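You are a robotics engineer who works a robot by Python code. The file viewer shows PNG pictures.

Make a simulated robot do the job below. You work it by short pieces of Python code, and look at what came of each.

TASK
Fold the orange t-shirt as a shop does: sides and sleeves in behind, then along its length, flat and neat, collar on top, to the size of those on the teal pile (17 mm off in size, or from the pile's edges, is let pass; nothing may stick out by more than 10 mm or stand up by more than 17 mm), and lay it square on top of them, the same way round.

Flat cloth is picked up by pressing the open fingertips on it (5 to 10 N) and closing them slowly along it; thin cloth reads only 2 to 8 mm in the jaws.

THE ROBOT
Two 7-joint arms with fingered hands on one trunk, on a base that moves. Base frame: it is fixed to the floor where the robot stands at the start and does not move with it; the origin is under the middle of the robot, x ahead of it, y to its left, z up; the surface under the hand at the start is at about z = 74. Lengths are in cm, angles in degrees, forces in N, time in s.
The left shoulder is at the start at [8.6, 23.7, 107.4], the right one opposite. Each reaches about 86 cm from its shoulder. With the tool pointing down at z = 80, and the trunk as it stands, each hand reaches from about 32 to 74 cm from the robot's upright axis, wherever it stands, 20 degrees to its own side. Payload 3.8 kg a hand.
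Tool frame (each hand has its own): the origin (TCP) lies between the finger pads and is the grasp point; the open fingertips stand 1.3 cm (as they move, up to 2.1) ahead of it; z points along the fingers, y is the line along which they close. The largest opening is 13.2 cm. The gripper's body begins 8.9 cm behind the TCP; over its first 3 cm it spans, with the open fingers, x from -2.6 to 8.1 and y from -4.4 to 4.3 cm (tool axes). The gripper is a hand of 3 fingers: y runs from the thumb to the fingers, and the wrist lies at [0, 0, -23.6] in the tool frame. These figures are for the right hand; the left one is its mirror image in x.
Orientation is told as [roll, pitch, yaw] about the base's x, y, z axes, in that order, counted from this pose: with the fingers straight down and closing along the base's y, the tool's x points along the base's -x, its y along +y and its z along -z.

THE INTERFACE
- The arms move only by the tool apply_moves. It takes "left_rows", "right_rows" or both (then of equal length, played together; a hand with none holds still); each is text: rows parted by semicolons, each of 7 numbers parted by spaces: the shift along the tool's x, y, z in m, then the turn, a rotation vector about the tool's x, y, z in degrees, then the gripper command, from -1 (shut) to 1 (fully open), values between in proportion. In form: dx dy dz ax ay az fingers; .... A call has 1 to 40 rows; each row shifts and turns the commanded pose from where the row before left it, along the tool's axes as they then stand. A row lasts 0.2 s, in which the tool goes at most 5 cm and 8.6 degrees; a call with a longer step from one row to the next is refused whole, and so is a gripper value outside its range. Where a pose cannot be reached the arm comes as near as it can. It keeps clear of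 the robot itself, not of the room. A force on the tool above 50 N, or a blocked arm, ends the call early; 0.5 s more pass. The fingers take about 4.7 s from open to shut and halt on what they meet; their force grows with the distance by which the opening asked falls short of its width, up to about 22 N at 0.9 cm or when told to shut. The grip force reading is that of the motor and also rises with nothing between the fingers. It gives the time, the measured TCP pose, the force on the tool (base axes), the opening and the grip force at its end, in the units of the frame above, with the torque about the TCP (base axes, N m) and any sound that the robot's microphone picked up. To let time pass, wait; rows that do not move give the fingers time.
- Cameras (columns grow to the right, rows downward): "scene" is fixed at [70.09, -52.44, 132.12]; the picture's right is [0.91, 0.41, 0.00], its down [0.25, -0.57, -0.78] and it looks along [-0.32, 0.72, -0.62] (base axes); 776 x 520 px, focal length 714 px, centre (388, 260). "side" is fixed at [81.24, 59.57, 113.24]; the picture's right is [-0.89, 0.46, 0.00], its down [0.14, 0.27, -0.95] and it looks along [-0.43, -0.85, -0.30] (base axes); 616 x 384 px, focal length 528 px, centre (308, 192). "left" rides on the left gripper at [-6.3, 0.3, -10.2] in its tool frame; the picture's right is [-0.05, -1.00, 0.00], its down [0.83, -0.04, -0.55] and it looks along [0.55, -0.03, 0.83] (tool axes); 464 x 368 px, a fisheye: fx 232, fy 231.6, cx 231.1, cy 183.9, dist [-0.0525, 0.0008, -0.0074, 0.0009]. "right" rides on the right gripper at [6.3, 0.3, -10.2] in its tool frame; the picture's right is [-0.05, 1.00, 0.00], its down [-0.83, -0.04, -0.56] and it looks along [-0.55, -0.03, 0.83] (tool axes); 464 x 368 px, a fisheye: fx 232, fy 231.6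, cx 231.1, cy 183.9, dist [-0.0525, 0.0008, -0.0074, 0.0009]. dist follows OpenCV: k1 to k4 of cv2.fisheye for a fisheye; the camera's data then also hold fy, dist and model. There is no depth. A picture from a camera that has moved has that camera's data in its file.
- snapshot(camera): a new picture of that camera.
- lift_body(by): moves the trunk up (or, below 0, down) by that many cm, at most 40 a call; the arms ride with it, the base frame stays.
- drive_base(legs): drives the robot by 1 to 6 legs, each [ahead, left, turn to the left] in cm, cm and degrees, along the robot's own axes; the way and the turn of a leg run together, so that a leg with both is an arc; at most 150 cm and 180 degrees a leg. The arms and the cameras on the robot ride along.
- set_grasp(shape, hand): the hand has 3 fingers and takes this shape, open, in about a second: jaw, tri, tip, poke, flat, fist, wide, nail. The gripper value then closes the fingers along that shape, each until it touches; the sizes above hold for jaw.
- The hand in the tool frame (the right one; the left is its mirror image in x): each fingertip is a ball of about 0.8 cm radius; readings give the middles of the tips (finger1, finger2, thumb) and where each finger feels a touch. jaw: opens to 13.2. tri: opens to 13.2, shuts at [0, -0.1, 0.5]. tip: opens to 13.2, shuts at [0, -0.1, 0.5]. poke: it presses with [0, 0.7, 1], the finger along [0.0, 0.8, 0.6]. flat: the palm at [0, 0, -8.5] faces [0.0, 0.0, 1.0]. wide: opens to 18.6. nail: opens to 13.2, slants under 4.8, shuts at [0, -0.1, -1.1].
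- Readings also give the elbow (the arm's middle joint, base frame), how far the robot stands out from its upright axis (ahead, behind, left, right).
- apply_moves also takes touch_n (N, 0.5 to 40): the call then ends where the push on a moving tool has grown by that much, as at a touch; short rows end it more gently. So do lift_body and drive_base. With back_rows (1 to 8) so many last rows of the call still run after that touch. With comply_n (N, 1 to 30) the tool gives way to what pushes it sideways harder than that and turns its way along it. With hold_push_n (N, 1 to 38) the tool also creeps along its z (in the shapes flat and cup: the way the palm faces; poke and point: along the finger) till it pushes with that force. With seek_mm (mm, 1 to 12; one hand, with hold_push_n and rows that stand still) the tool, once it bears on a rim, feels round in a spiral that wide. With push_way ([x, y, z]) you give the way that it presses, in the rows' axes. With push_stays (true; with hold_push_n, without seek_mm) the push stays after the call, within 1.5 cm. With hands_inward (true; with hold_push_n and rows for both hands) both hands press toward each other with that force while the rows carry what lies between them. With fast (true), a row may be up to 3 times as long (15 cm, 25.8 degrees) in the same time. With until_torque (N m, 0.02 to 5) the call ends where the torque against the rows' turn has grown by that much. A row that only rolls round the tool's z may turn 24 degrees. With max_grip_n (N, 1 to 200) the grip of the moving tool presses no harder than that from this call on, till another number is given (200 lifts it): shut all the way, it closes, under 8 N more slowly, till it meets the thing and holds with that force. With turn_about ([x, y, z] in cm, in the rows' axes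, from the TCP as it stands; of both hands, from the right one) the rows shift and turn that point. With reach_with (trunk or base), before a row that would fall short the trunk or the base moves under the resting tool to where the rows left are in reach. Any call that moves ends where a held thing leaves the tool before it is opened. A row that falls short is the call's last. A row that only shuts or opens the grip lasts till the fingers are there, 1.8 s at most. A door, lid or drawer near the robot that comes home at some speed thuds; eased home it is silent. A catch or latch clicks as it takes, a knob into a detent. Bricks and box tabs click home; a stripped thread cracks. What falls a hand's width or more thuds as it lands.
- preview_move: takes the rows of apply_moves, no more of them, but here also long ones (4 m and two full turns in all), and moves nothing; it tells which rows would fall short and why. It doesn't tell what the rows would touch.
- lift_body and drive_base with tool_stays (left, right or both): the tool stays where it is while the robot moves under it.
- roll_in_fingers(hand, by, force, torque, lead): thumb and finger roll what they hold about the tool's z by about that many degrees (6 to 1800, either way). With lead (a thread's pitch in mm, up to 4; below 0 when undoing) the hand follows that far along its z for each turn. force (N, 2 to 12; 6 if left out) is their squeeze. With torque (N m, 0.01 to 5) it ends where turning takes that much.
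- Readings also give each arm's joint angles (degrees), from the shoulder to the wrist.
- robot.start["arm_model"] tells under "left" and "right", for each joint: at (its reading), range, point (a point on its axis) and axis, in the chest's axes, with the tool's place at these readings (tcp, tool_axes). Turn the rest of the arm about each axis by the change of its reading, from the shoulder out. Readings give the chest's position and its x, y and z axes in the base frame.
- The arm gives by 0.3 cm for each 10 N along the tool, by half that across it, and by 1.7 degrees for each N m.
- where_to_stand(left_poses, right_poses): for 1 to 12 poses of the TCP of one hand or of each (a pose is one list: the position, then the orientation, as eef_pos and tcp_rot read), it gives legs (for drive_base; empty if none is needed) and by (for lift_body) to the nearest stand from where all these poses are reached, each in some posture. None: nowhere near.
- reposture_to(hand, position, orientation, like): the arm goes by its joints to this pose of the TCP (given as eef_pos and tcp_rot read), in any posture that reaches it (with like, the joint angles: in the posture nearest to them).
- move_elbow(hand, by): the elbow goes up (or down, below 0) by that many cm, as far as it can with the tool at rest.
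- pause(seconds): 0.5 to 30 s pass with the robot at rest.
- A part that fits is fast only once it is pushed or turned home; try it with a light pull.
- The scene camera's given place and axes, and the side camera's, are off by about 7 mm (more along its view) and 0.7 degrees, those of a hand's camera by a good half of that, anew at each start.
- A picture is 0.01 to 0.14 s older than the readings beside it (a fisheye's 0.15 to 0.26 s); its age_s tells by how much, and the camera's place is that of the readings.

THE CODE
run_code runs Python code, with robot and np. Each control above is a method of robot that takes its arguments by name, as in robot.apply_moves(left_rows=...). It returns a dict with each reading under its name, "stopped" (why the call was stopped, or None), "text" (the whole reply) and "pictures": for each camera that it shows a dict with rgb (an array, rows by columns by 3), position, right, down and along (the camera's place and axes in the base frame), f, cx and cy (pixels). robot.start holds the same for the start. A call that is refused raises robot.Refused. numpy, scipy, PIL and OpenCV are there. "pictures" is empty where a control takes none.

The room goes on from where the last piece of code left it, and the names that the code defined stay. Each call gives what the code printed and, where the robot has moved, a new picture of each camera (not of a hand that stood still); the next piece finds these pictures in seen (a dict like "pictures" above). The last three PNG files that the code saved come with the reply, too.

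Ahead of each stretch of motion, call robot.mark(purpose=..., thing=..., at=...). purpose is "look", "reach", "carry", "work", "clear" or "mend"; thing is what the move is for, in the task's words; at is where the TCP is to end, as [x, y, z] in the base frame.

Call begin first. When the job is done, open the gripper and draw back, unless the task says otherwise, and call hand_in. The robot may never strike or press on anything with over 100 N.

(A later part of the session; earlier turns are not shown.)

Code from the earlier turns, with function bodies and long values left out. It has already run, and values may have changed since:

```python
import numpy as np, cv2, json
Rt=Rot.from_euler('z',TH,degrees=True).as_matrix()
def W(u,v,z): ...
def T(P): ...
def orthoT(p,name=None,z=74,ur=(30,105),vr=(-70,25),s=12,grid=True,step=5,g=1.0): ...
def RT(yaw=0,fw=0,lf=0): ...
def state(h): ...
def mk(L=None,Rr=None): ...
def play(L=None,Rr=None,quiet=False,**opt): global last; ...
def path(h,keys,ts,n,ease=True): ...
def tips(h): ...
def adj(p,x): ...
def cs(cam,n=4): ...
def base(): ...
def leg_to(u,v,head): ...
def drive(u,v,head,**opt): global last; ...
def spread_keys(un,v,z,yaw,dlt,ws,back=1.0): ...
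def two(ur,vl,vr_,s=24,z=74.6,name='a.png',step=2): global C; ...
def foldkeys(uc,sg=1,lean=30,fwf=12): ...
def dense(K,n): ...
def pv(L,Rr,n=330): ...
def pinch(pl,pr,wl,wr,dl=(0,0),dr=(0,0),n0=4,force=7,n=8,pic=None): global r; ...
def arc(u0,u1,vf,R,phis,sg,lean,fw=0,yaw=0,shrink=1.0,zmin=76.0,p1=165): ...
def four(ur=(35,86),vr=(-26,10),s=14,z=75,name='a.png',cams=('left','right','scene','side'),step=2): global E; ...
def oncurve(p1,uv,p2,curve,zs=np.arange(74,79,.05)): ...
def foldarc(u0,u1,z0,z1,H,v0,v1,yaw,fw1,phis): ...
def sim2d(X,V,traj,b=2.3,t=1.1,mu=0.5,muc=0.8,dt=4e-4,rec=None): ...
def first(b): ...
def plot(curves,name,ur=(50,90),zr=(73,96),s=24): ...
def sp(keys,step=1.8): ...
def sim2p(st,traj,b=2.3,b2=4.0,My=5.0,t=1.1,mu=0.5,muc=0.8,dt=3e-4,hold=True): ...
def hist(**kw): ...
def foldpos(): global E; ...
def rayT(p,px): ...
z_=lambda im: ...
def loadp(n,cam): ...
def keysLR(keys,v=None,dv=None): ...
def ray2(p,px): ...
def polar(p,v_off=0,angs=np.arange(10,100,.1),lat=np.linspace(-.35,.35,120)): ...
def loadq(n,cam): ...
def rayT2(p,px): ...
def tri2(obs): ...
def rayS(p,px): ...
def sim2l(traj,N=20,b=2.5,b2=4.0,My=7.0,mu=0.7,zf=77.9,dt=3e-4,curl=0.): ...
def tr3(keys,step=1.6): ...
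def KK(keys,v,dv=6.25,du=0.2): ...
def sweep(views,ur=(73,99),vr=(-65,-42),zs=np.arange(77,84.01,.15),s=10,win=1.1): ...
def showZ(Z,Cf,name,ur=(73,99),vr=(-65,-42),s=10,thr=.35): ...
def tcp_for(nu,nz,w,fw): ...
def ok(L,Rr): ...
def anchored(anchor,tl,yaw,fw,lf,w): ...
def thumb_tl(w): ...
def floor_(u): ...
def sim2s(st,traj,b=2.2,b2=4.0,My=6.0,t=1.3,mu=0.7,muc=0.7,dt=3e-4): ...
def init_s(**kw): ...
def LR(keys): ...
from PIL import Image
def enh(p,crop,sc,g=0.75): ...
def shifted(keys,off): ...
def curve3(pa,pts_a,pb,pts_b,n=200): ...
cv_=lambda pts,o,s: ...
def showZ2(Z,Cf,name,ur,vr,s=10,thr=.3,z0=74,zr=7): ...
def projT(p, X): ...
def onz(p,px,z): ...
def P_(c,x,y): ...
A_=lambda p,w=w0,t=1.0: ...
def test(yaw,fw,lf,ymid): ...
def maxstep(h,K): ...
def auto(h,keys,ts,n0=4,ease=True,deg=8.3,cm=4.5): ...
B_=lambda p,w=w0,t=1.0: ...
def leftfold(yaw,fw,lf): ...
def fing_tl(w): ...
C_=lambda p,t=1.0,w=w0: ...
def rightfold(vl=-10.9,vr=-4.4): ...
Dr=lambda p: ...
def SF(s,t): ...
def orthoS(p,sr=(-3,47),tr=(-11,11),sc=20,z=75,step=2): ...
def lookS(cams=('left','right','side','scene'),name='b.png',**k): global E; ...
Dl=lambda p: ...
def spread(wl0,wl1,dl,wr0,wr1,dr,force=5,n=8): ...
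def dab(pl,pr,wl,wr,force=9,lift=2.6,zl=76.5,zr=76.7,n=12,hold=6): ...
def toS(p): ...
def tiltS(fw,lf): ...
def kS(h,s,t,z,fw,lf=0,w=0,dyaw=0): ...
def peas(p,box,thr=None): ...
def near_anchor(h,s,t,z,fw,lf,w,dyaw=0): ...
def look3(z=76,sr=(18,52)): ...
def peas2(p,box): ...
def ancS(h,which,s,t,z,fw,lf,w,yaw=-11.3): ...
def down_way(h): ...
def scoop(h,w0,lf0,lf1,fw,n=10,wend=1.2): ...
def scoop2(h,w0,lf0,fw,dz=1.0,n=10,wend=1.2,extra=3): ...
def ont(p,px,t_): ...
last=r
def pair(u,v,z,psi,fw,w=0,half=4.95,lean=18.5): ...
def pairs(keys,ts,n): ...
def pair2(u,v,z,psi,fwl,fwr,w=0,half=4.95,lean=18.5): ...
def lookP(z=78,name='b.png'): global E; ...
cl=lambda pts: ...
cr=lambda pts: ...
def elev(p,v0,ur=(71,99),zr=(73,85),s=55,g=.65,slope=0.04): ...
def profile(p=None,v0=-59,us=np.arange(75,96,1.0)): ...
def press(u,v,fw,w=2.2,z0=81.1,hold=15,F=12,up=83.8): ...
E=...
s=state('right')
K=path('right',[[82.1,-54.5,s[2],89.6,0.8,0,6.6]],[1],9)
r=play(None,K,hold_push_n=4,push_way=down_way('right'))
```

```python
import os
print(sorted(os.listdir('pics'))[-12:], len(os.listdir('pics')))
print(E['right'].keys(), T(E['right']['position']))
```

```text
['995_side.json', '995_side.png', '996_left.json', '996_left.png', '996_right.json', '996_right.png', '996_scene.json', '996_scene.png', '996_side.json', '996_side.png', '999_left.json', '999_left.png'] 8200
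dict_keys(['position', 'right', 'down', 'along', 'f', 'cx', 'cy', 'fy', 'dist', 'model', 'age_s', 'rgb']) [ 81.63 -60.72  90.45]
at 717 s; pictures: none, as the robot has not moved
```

```python
s=state('right')
k2=anchored([81.3,-59.3,86.3],thumb_tl(6.6),90,33,0,6.6)
print(np.round(k2,1))
robot.mark(purpose='mend',thing='orange t-shirt: reach for the right corner of its fold',at=[float(x) for x in W(*k2[:3])])
k0=s.copy(); k0[2]+=2.0
k1=s.copy(); k1[2]=85.0; k1[0]-=0.3; k1[1]-=0.3; k1[4]=4
km=np.array([79.8,-57.3,85.6,90,19,0,6.6])
K=auto('right',[k0,k1,km,k2],[1,2,3.6,5.2],9)
for k in K:
    R=RT(*k[3:6]); P=lambda tl: np.round(k[:3]+Rt.T@R@np.array(tl),1)
    print(np.round(k,1),P(fing_tl(k[6])),P(thumb_tl(k[6])))
t=robot.preview_move(**mk(None,K))['text']; print(t[:500])
if 'every row' in t:
    r=play(None,K); E0=E; lookP(81)
```

```text
[ 77.6 -59.3  84.4  90.   33.    0.    6.6]
[ 82.2 -54.5  80.6  89.6   0.9   0.2   6.6] [ 78.1 -54.5  80.1] [ 86.3 -54.5  80.3]
[ 82.2 -54.5  81.7  89.6   0.9   0.2   6.6] [ 78.1 -54.5  81.2] [ 86.3 -54.5  81.4]
[ 82.1 -54.6  83.8  89.6   1.9   0.2   6.6] [ 78.  -54.6  83.2] [ 86.2 -54.6  83.6]
[ 81.7 -55.   85.2  89.6   5.4   0.2   6.6] [ 77.7 -55.   84.3] [ 85.9 -55.   85.2]
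[ 80.7 -56.2  85.5  89.9  12.4   0.1   6.6] [ 76.9 -56.2  84.2] [ 84.9 -56.2  86. ]
[ 79.7 -57.4  85.6  90.   19.9   0.    6.6] [ 76.  -57.4  83.8] [ 83.7 -57.4  86.6]
[ 78.7 -58.4  85.2  90.   26.4   0.    6.6] [ 75.3 -58.4  83. ] [ 82.6 -58.4  86.7]
[ 77.9 -59.1  84.6  90.   31.1   0.    6.6] [ 74.7 -59.1  82.1] [ 81.7 -59.1  86.5]
[ 77.6 -59.3  84.4  90.   33.    0.    6.6] [ 74.5 -59.3  81.8] [ 81.3 -59.3  86.3]
every row is in reach
right fingertips at the last pose, as now bent (base frame): [[80.7, -51.8, 81.6], [80.5, -49.4, 81.7], [87.5, -49.8, 86.1]]
t 719.2 stopped None
  left [ 83.9 -31.   79.3  89.8   7.9 -24.9] w 8.85 gf 0.0 F [-0.2, -0.4, 0.5] q [110, 49, -91, 61, -60, 55, 26]
  right [ 77.6 -59.2  84.3  90.1  33.   -0.2] w 6.57 gf 0.0 F [0.3, -0.7, -0.3] q [90, 62, -60, 109, 52, -79, -112]
   > stops so far: 3
at 719 s; pictures: scene, right, side, a.png, b.png, c.png
```

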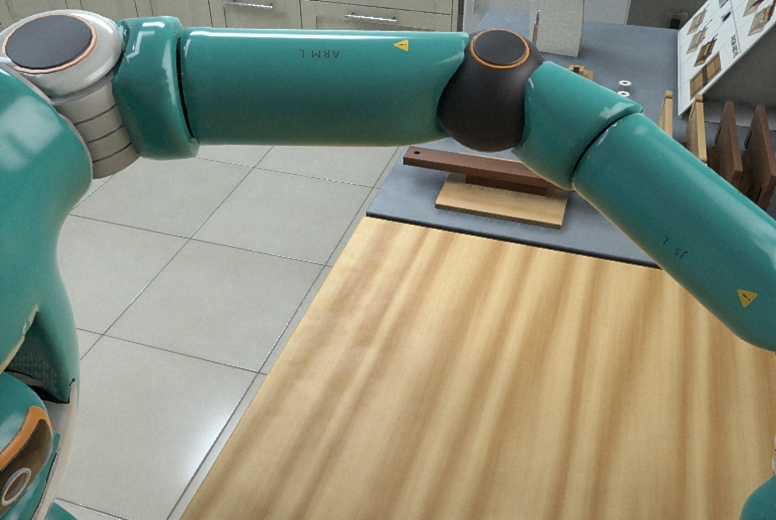

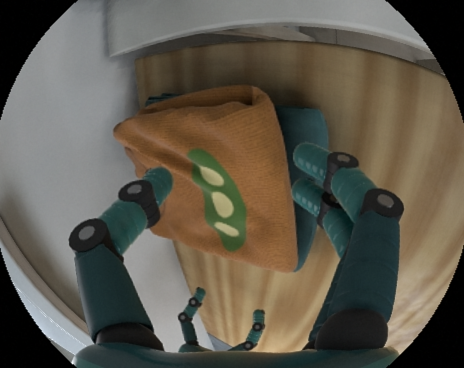

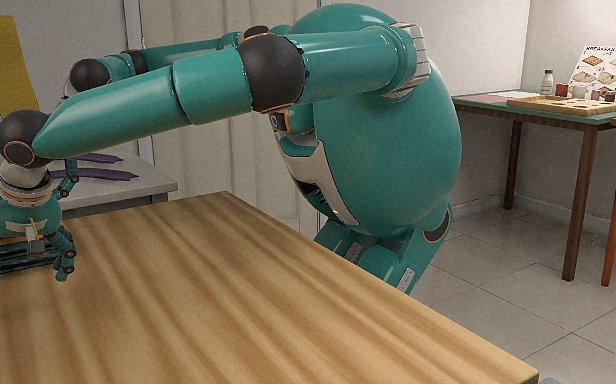

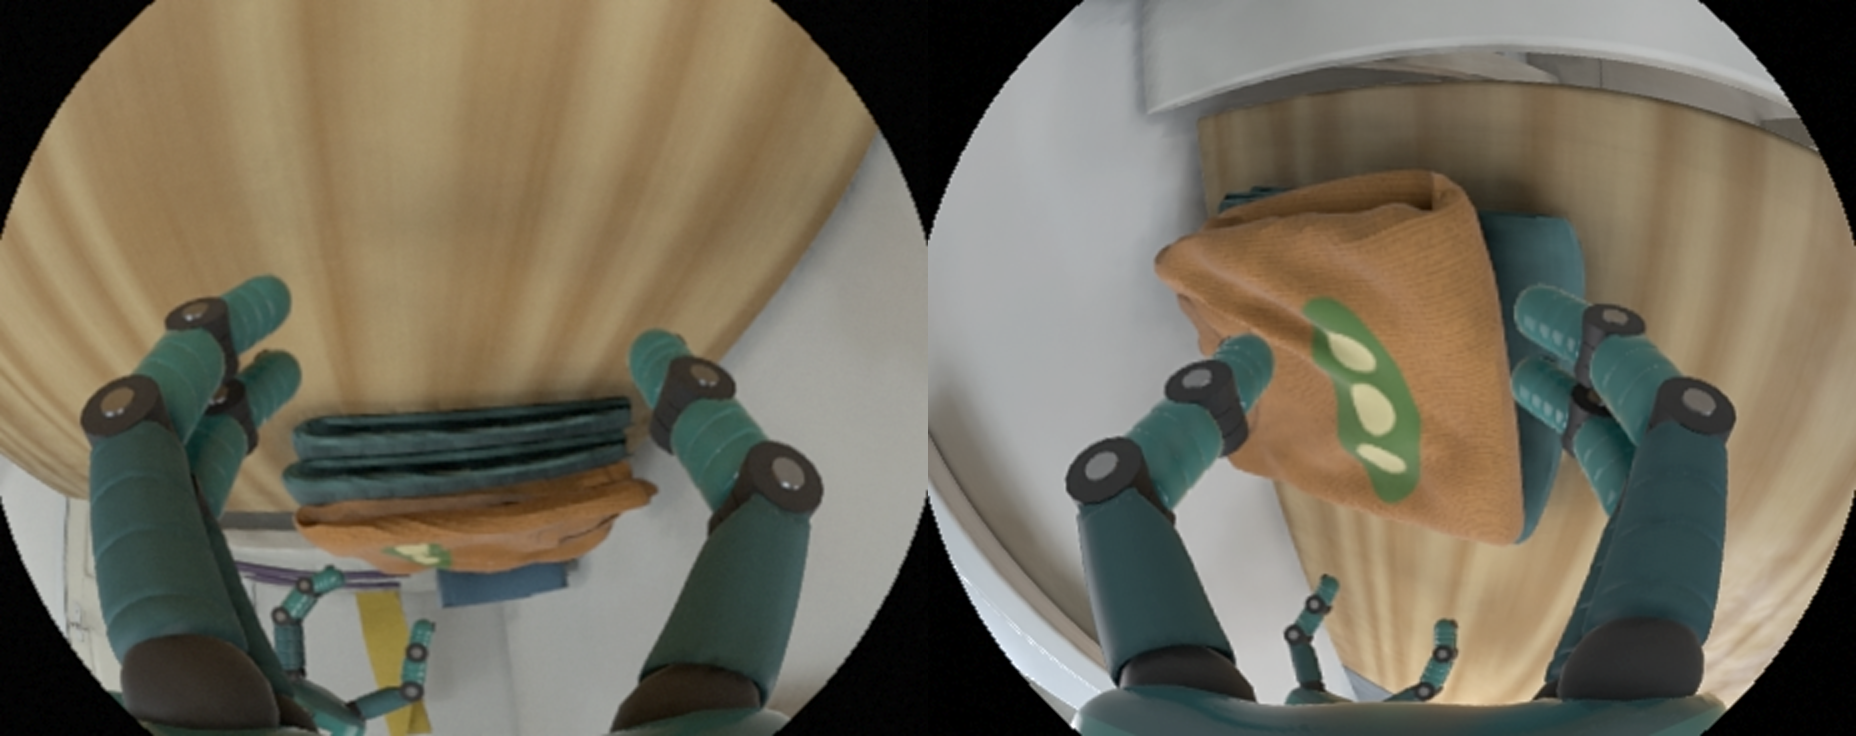

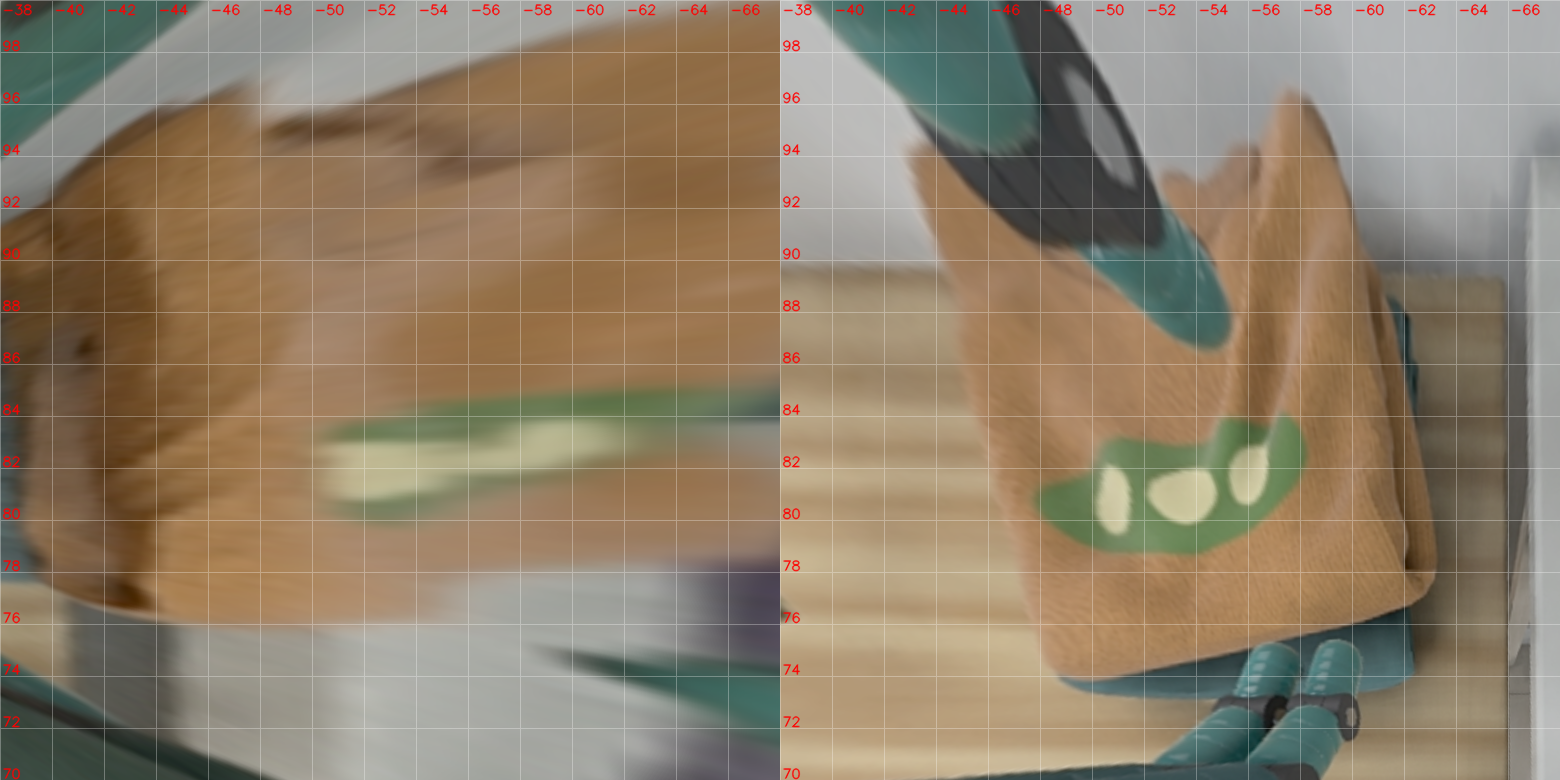

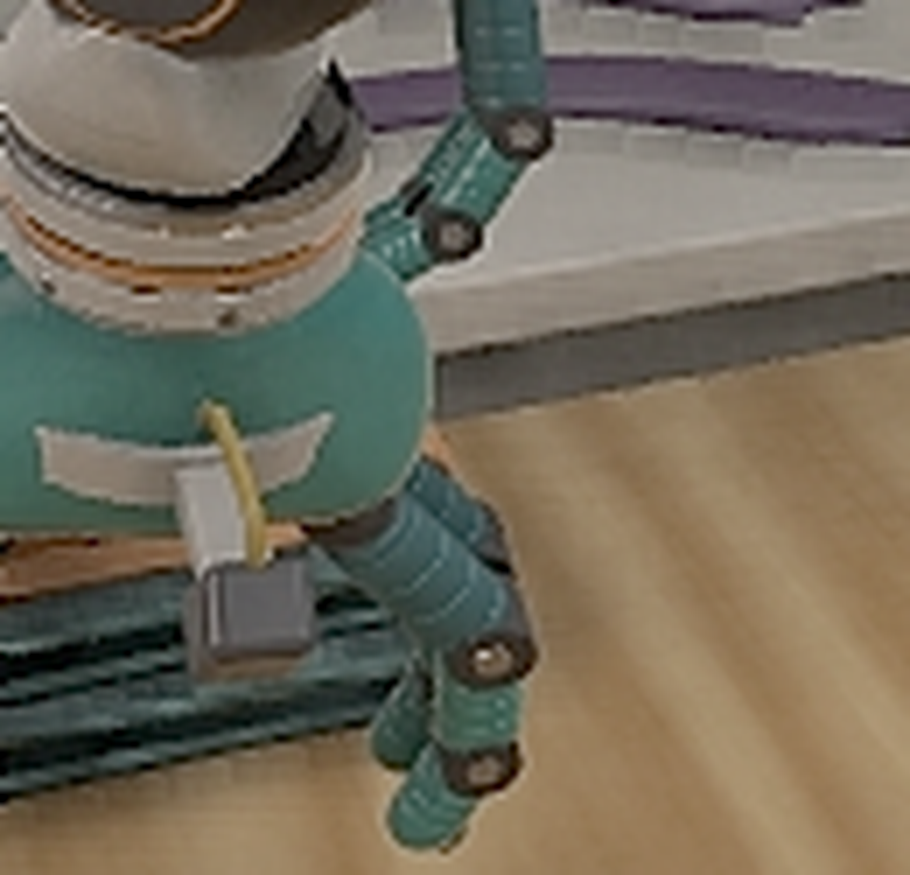

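```python
Image.fromarray(np.vstack([elev(E['left'],-45,zr=(73,86),s=50),elev(E['left'],-59,zr=(73,86),s=50)])).save('a.png')
Image.fromarray(np.array(enh(E['right'],(90,65,350,285),6,g=.75))).save('b.png')
Image.fromarray(np.hstack([orthoT(E['right'],ur=(70,100),vr=(-68,-38),s=26,z=z,step=2,g=0.7) for z in (78.2,80)])).save('c.png')
print(T(E['right']['position']))
```

```text
[ 71.71 -65.35  92.74]
at 719 s; pictures: a.png, b.png, c.png
```

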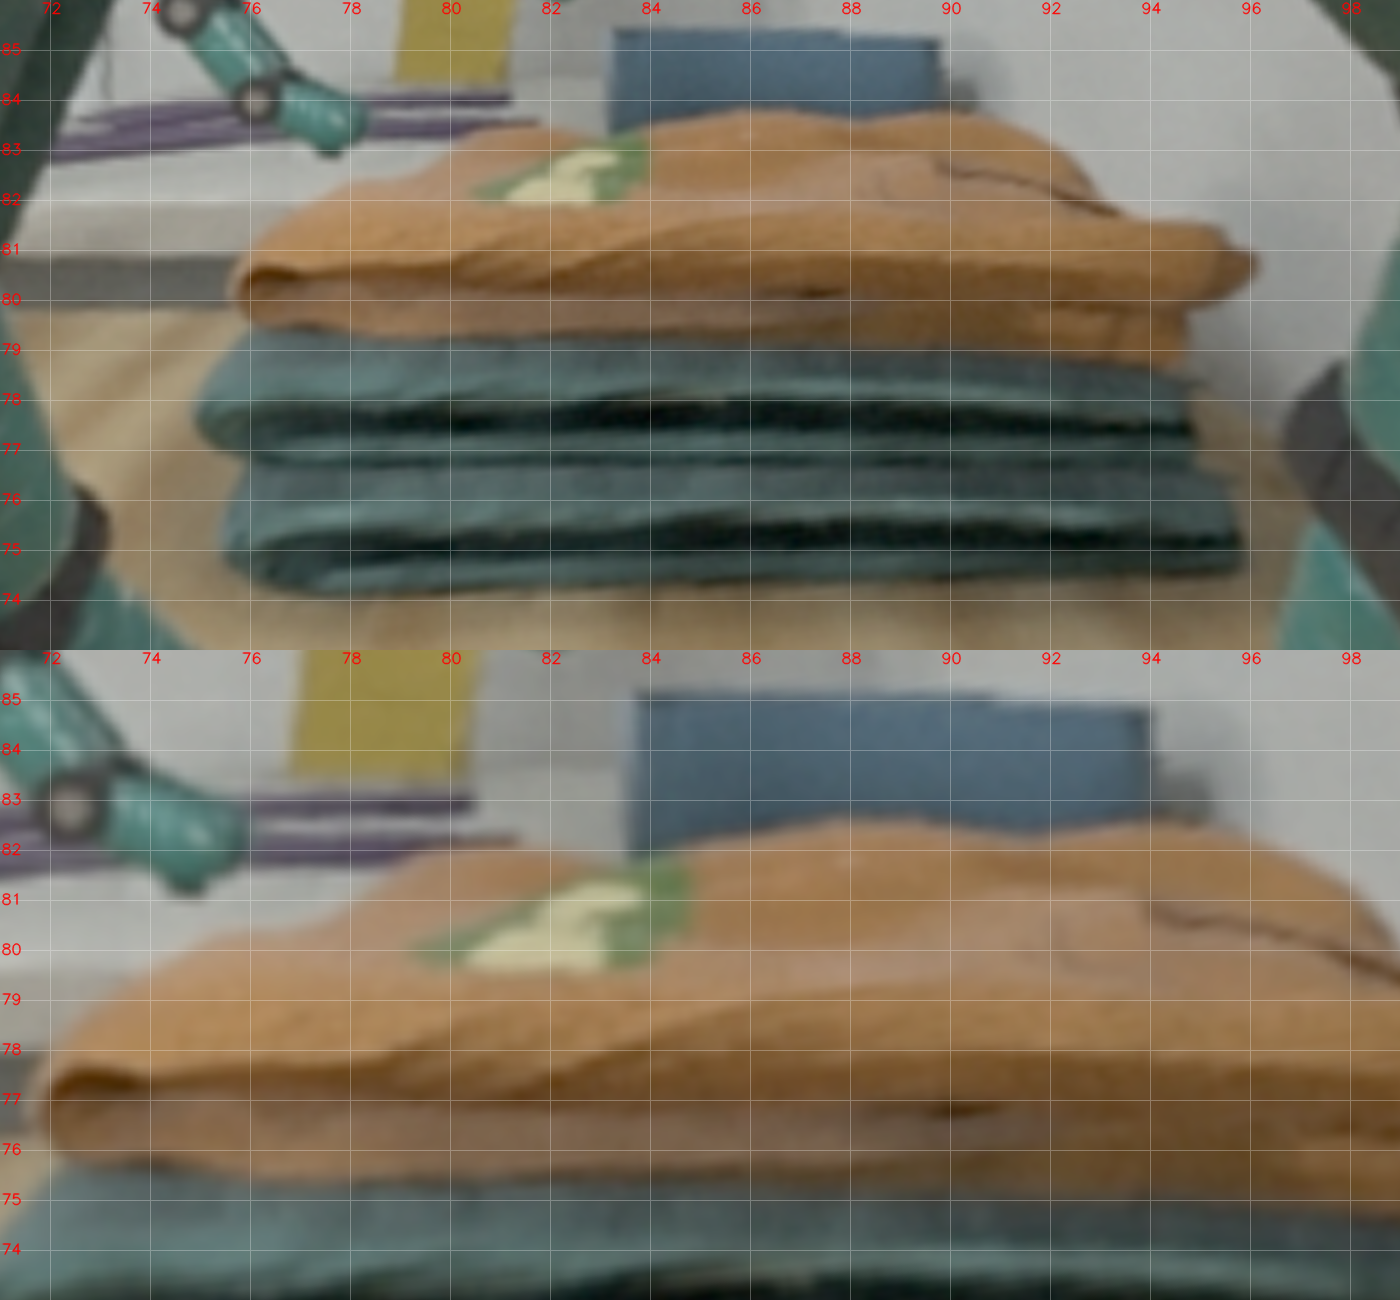

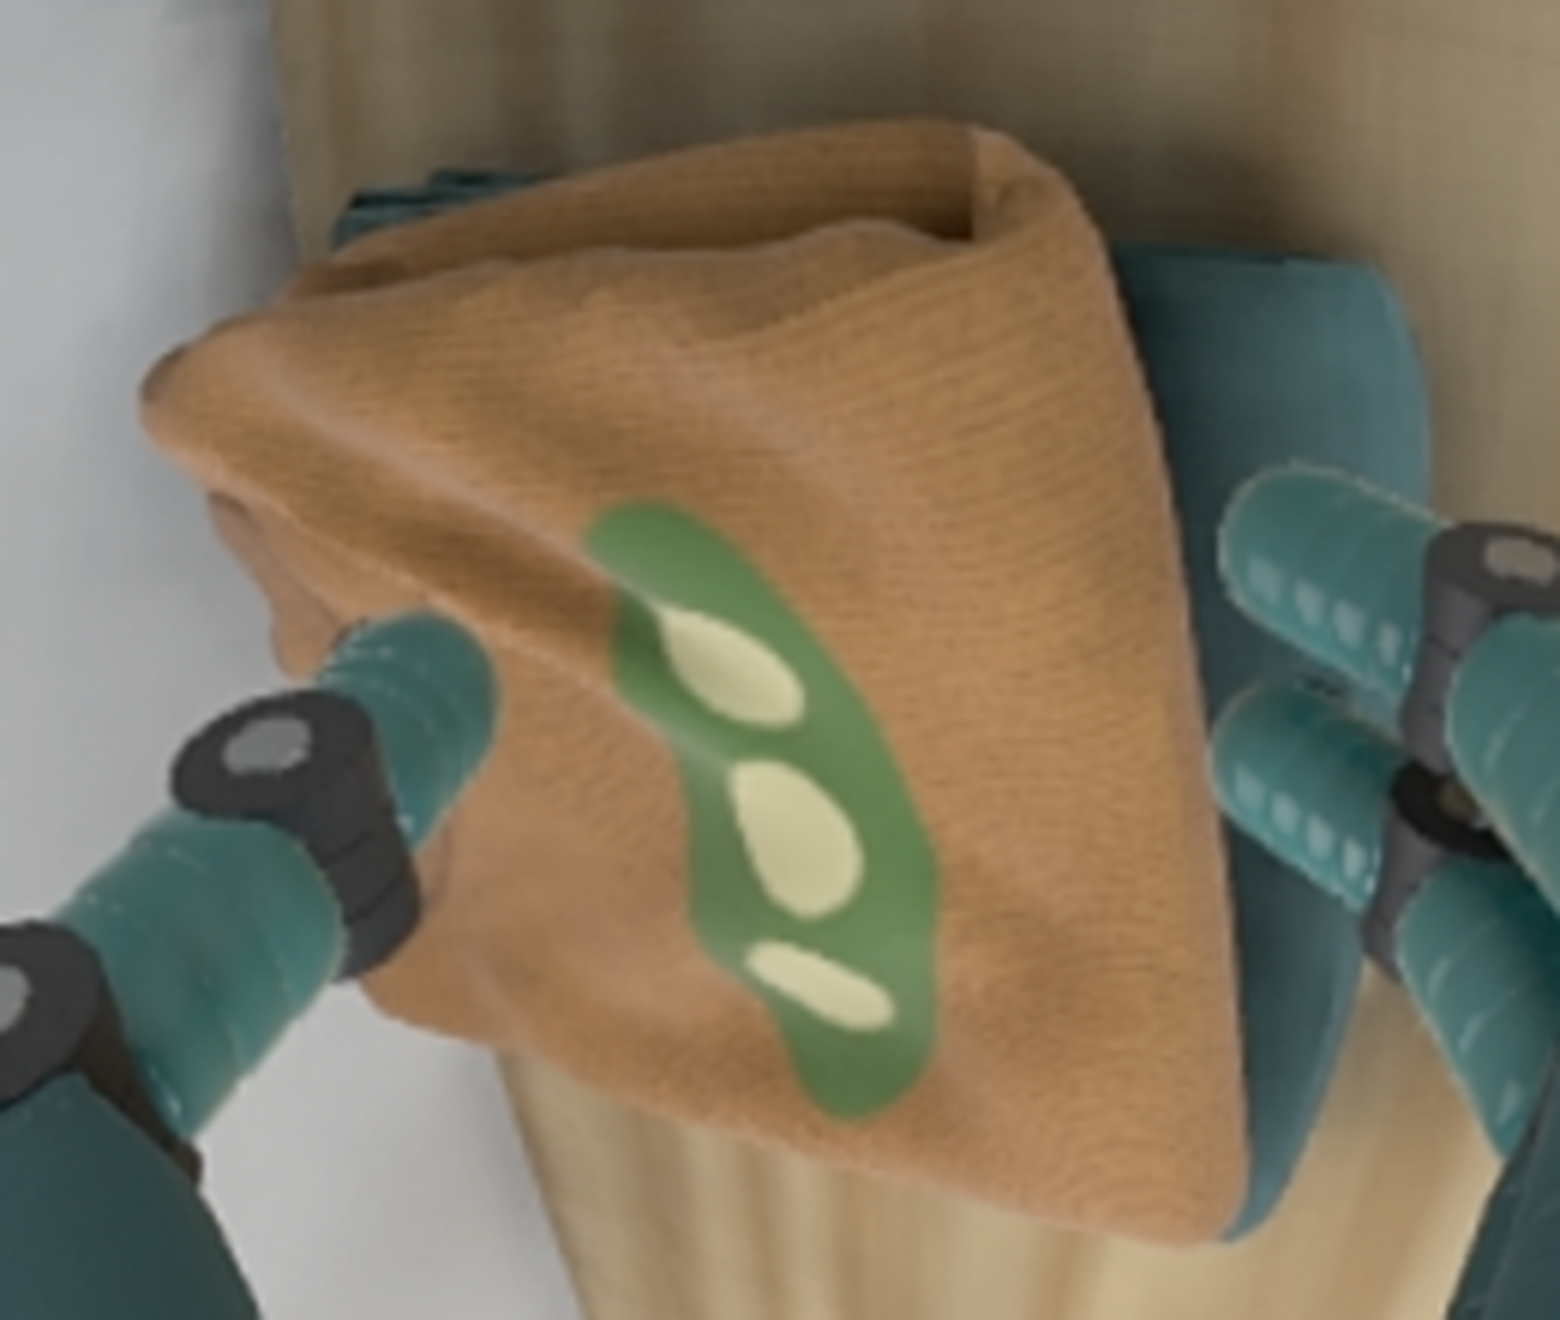

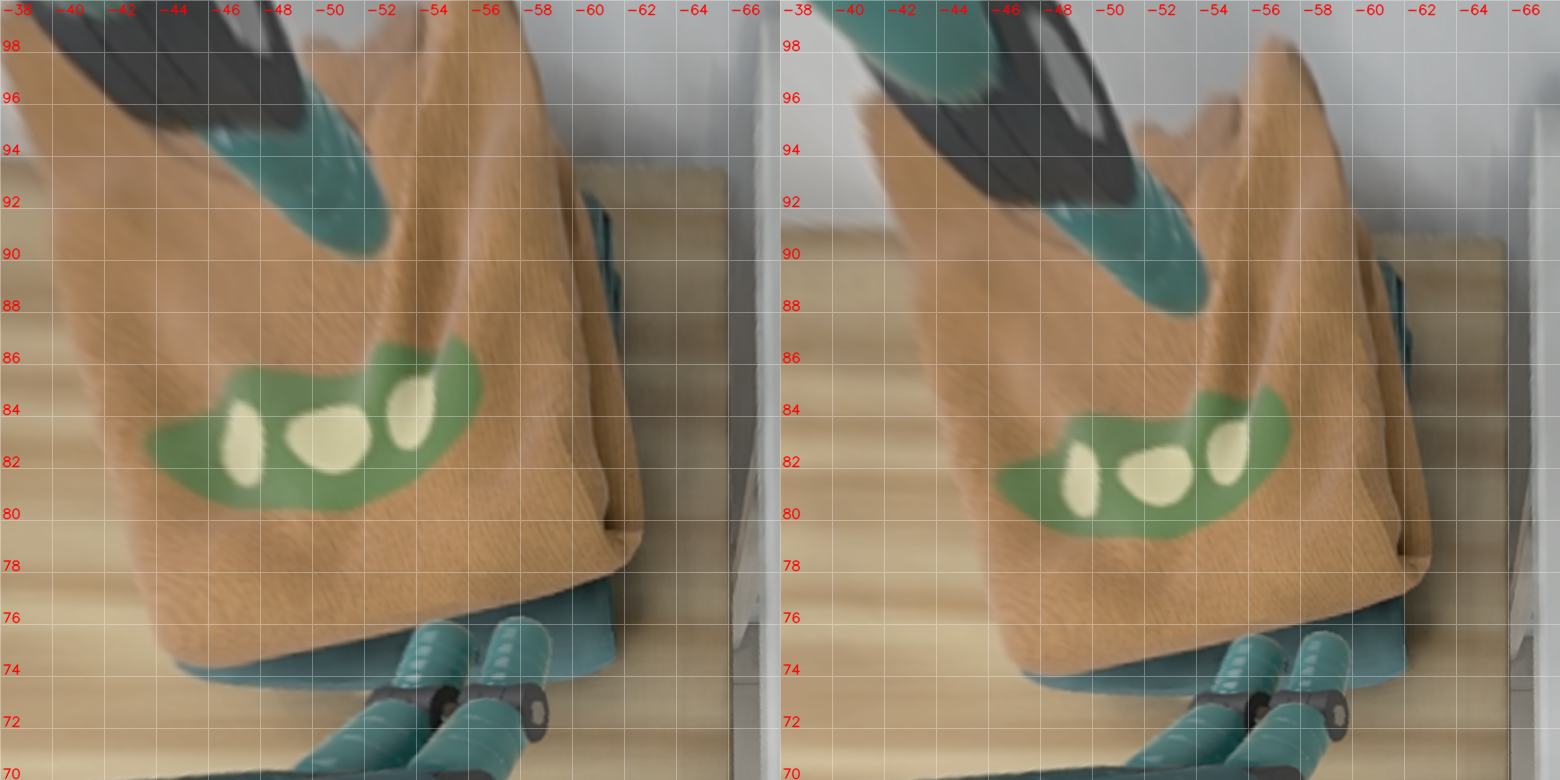

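```python
def kF(u,v,z,fw,w,psi,which='f'):
    a=np.radians(psi)
    return anchored([u,v,z],fing_tl(w) if which=='f' else thumb_tl(w),90+psi,np.cos(a)*fw,np.sin(a)*fw,w)
def tp(K):
    for k in K:
        R=RT(*k[3:6]); P=lambda tl: np.round(k[:3]+Rt.T@R@np.array(tl),1)
        print(np.round(k,1),P(fing_tl(k[6])),P(thumb_tl(k[6])))
pre=kF(74.7,-60.0,79.15,42,6.6,8)
K1=auto('right',[pre],[1],4)
K2=[]
for f in list(np.arange(1,13)/12)+[1,1]:
    w=6.6*(1-f); we=max(w,1.0); g=(6.6-we)/5.6
    k=kF(74.7+3.6*g,-60.0+0.5*g,79.15,42,we,8); k[6]=w; K2.append(k)
K=np.vstack([K1,K2]); tp(K[[3,6,9,12,-1]])
t=robot.preview_move(**mk(None,K))['text']; print(t[:300])
if 'every row' in t:
    robot.mark(purpose='mend',thing='orange t-shirt: pinch the right corner of its fold',at=[float(x) for x in W(*K[-1][:3])])
    r=play(None,K); E1=E; 
    E={c:cs(c,8) for c in ('left','right')}
    Image.fromarray(np.vstack([elev(E['left'],-45,zr=(73,86),s=50),elev(E['left'],-59,zr=(73,86),s=50)])).save('a.png')
    Image.fromarray(np.array(enh(E['right'],(70,40,400,310),4.5,g=.75))).save('b.png')
    print(tips('right'))
```

```text
[ 77.4 -59.6  82.2  98.   41.6   5.8   6.6] [ 74.7 -60.   79.2] [ 80.7 -59.2  84.7]
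[ 77.8 -59.6  81.7  98.   41.6   5.8   4.9] [ 75.8 -59.9  79.2] [ 80.5 -59.2  83.6]
[ 78.3 -59.5  81.1  98.   41.6   5.8   3.3] [ 76.8 -59.7  79.2] [ 80.4 -59.2  82.5]
[ 78.7 -59.4  80.6  98.   41.6   5.8   1.6] [ 77.9 -59.6  79.2] [ 80.2 -59.2  81.4]
[ 78.9 -59.4  80.3  98.   41.6   5.8   0. ] [ 78.5 -59.5  79.3] [ 80.  -59.3  80.8]
every row is in reach
right fingertips at the last pose, as now bent (base frame): [[82.7, -52.1, 77.2], [82.0, -49.8, 77.1], [88.3, -49.4, 82.8]]
t 723.2 stopped None
  left [ 83.9 -31.   79.3  89.8   7.9 -24.9] w 8.85 gf 0.1 F [-0.2, -0.3, 0.1] q [110, 49, -91, 61, -60, 55, 26]
  right [ 78.9 -59.4  80.3  97.9  41.4   5.7] w 1.05 gf 22.4 F [-0.4, -0.9, 0.8] q [82, 64, -61, 110, 39, -64, -115]
   > stops so far: 3
[[ 78.6  -60.7   79.52]
 [ 78.2  -58.24  79.53]
 [ 79.54 -59.31  80.83]]
at 723 s; pictures: scene, right, side, a.png, b.png
```

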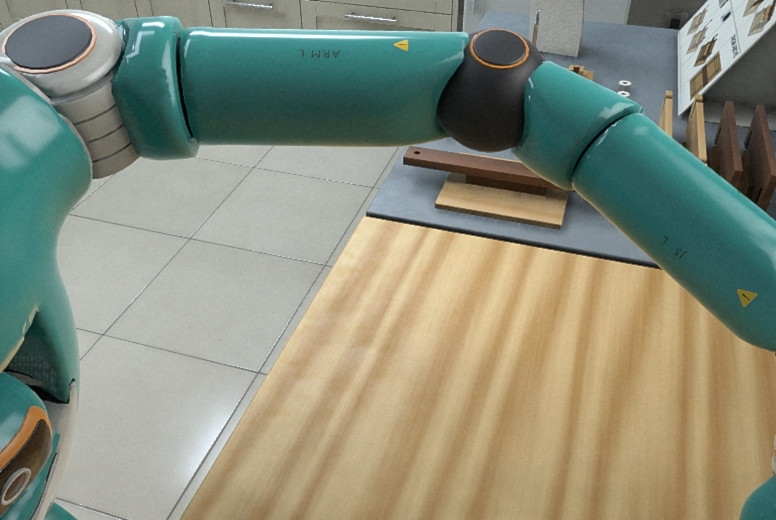

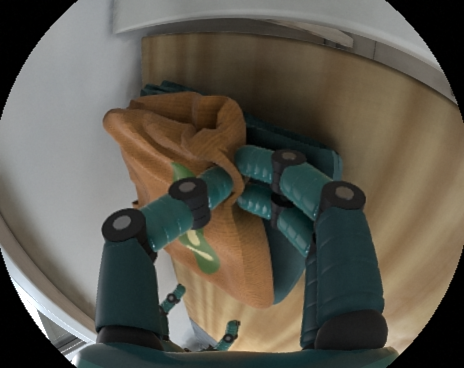

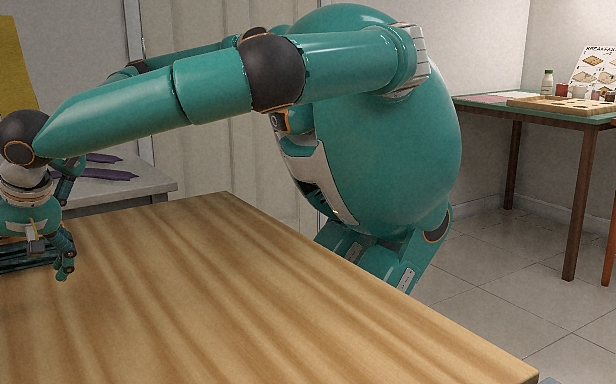

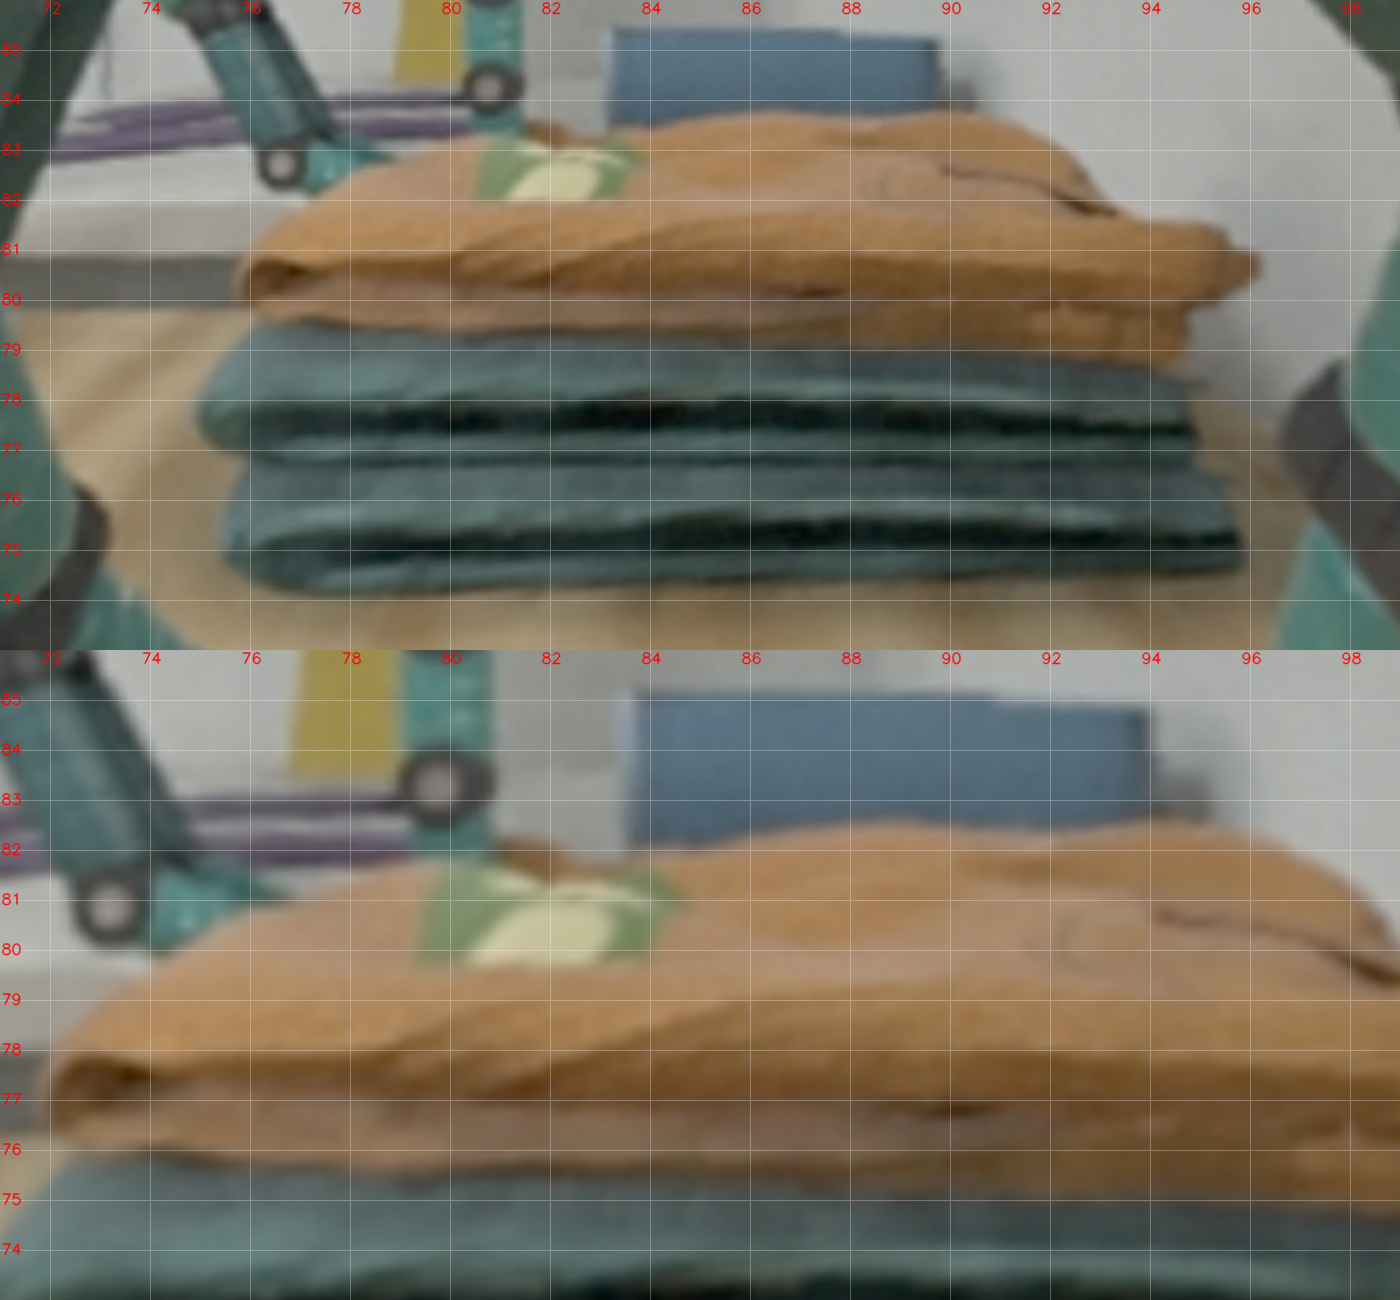

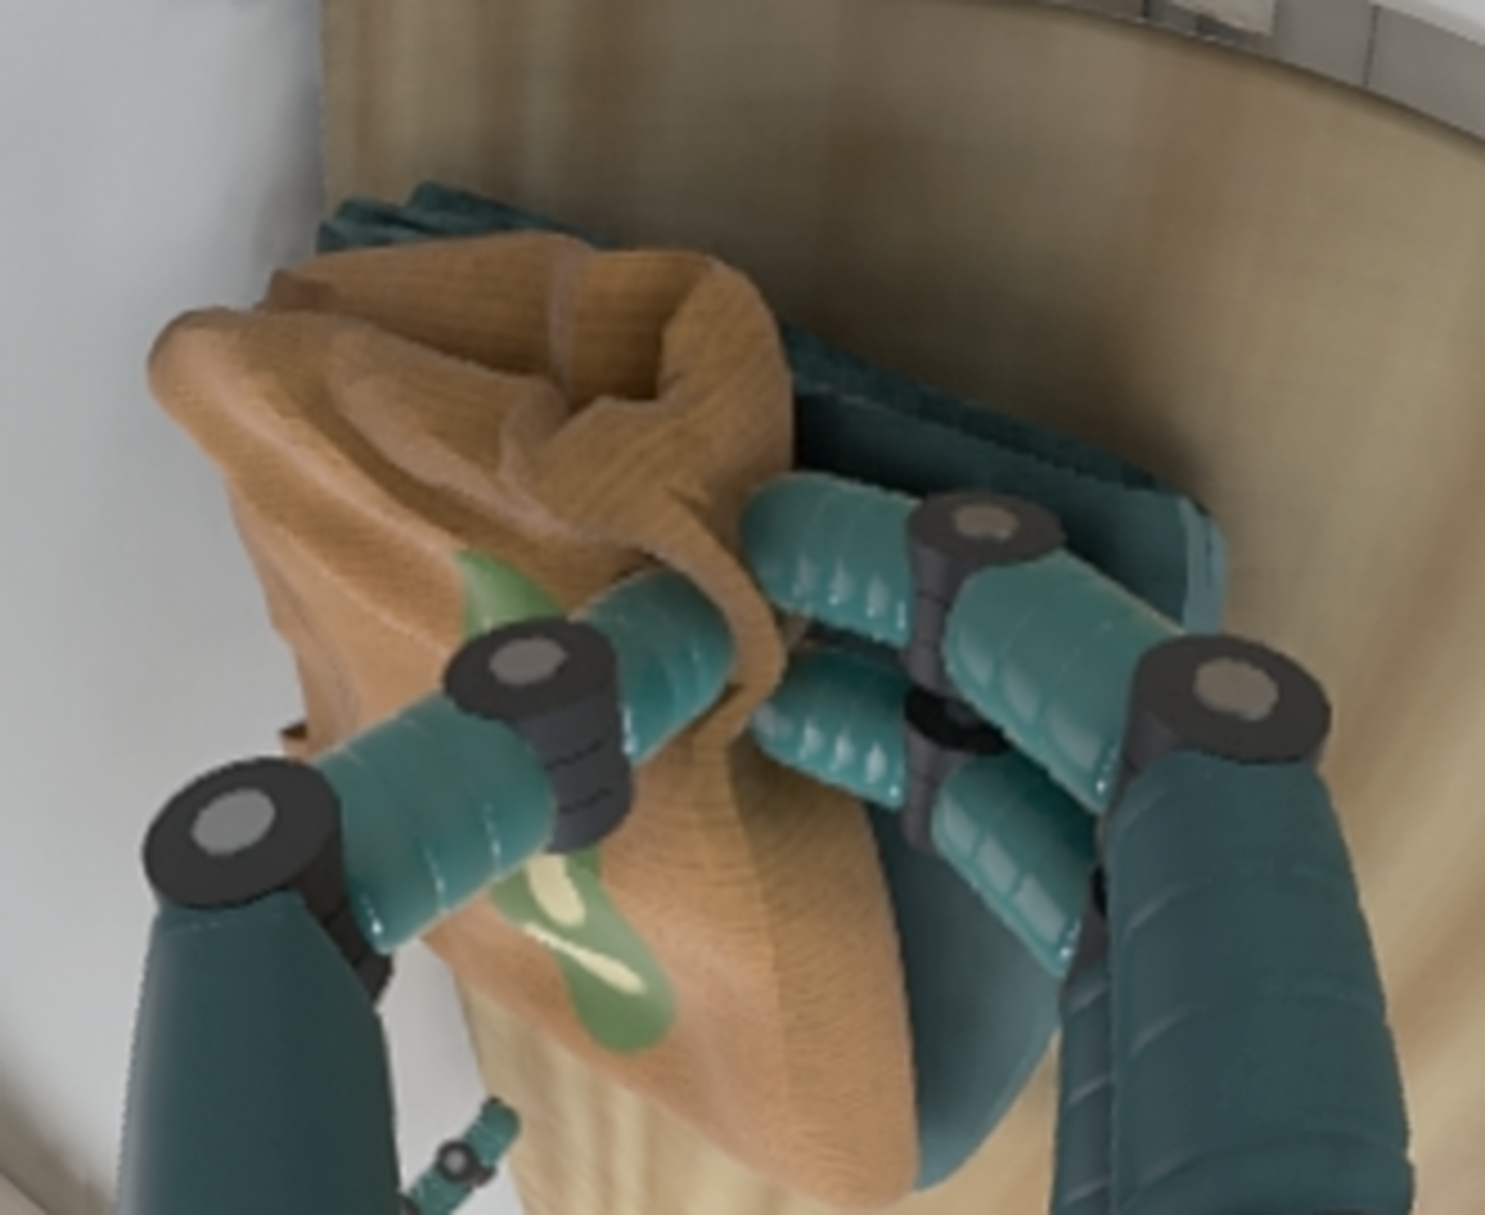

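```python
Image.fromarray(np.hstack([np.array(enh(E1['right'],(100,85,170,165),11,g=.6)),np.array(enh(E['right'],(95,75,165,155),11,g=.6))])).save('a.png')
print(T(E['right']['position']))
print('shoulder',tri2([(E0['right'],(17,150)),(E1['right'],(113.5,131)),(E['right'],(103.3,120))]))
for z in (78.5,79,79.5,80):
    print(z,np.round(onz(E1['right'],(138.3,113.3),z),1),np.round(onz(E['right'],(131.1,100.4),z),1))
print('teal corner',np.round(onz(E1['right'],(145.5,105),78),1),np.round(onz(E['right'],(140.7,90.5),78),1))
```

```text
[ 72.76 -66.5   87.72]
shoulder (array([ 96.5, -58. ,  81.1]), [0.25, 0.25, 0.14])
78.5 [ 93.7 -59.6  78.5] [ 93.9 -59.8  78.5]
79 [ 93.  -59.8  79. ] [ 92.7 -60.1  79. ]
79.5 [ 92.2 -60.   79.5] [ 91.6 -60.5  79.5]
80 [ 91.4 -60.2  80. ] [ 90.4 -60.9  80. ]
teal corner [ 92.7 -60.5  78. ] [ 92.4 -60.9  78. ]
at 723 s; pictures: a.png
```

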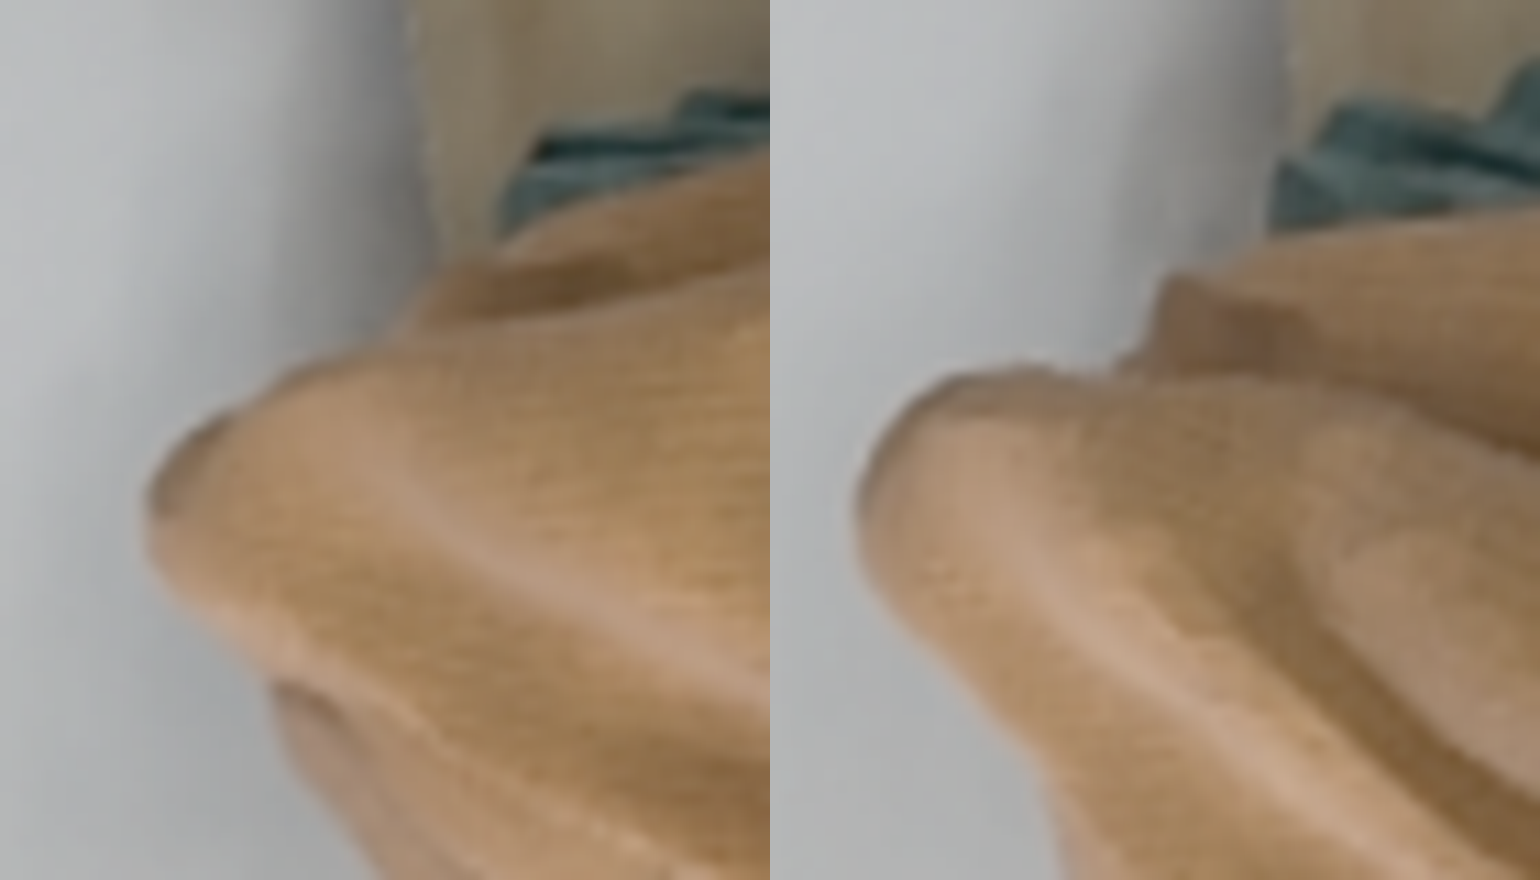

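```python
s=state('right')
def kT(u,v,z,fw,w,psi):
    a=np.radians(psi); return np.array([u,v,z,90+psi,np.cos(a)*fw,np.sin(a)*fw,w])
K=auto('right',[kT(77.0,-59.1,81.6,44,0,4),kT(74.9,-58.7,81.0,46,0,0)],[1,2],8); tp(K)
t=robot.preview_move(**mk(None,K))['text']; print(t[:300])
def lk():
    global E
    E={c:cs(c,8) for c in ('left','right')}
    Image.fromarray(np.vstack([elev(E['left'],-45,zr=(73,86),s=50),elev(E['left'],-59,zr=(73,86),s=50)])).save('a.png')
    Image.fromarray(np.array(enh(E['right'],(70,40,400,310),4.5,g=.75))).save('b.png')
    Image.fromarray(np.hstack([orthoT(E['right'],ur=(70,100),vr=(-68,-38),s=26,z=z,step=2,g=0.7) for z in (78.2,80.7)])).save('c.png')
if 'every row' in t:
    robot.mark(purpose='mend',thing='orange t-shirt: draw its right side back square with the pile',at=[float(x) for x in W(*K[-1][:3])])
    r=play(None,K); E2=E; lk(); print(tips('right'))
```

```text
[ 78.7 -59.4  80.5  97.5  41.7   5.5   0. ] [ 78.3 -59.4  79.5] [ 79.7 -59.3  81. ]
[ 78.2 -59.3  81.   96.5  42.4   4.8   0. ] [ 77.8 -59.4  80. ] [ 79.3 -59.2  81.5]
[ 77.6 -59.2  81.4  95.2  43.1   4.    0. ] [ 77.2 -59.2  80.4] [ 78.7 -59.1  81.9]
[ 77.  -59.1  81.6  94.   43.9   3.1   0. ] [ 76.6 -59.1  80.6] [ 78.1 -59.   82.1]
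[ 76.4 -59.   81.6  92.7  44.6   2.1   0. ] [ 76.  -59.   80.5] [ 77.4 -58.9  82.1]
[ 75.7 -58.9  81.4  91.5  45.3   1.2   0. ] [ 75.3 -58.9  80.4] [ 76.7 -58.8  81.9]
[ 75.1 -58.7  81.1  90.4  45.8   0.3   0. ] [ 74.8 -58.7  80.1] [ 76.2 -58.7  81.7]
[ 74.9 -58.7  81.   90.   46.    0.    0. ] [ 74.6 -58.7  79.9] [ 75.9 -58.7  81.5]
every row is in reach
right fingertips at the last pose, as now bent (base frame): [[80.8, -51.2, 80.1], [80.5, -48.9, 80.1], [81.7, -49.9, 81.5]]
t 725.1 stopped None
  left [ 83.9 -31.   79.3  89.8   7.9 -24.9] w 8.85 gf 0.0 F [-0.3, -0.2, 0.2] q [110, 49, -91, 61, -60, 55, 26]
  right [ 75.  -58.7  81.   90.1  46.1   0.3] w 0.87 gf 22.3 F [0.8, -0.9, -0.2] q [79, 63, -61, 121, 28, -77, -100]
   > stops so far: 3
[[ 74.76 -59.92  80.12]
 [ 74.63 -57.56  80.13]
 [ 75.74 -58.7   81.46]]
at 725 s; pictures: scene, right, side, a.png, b.png, c.png
```

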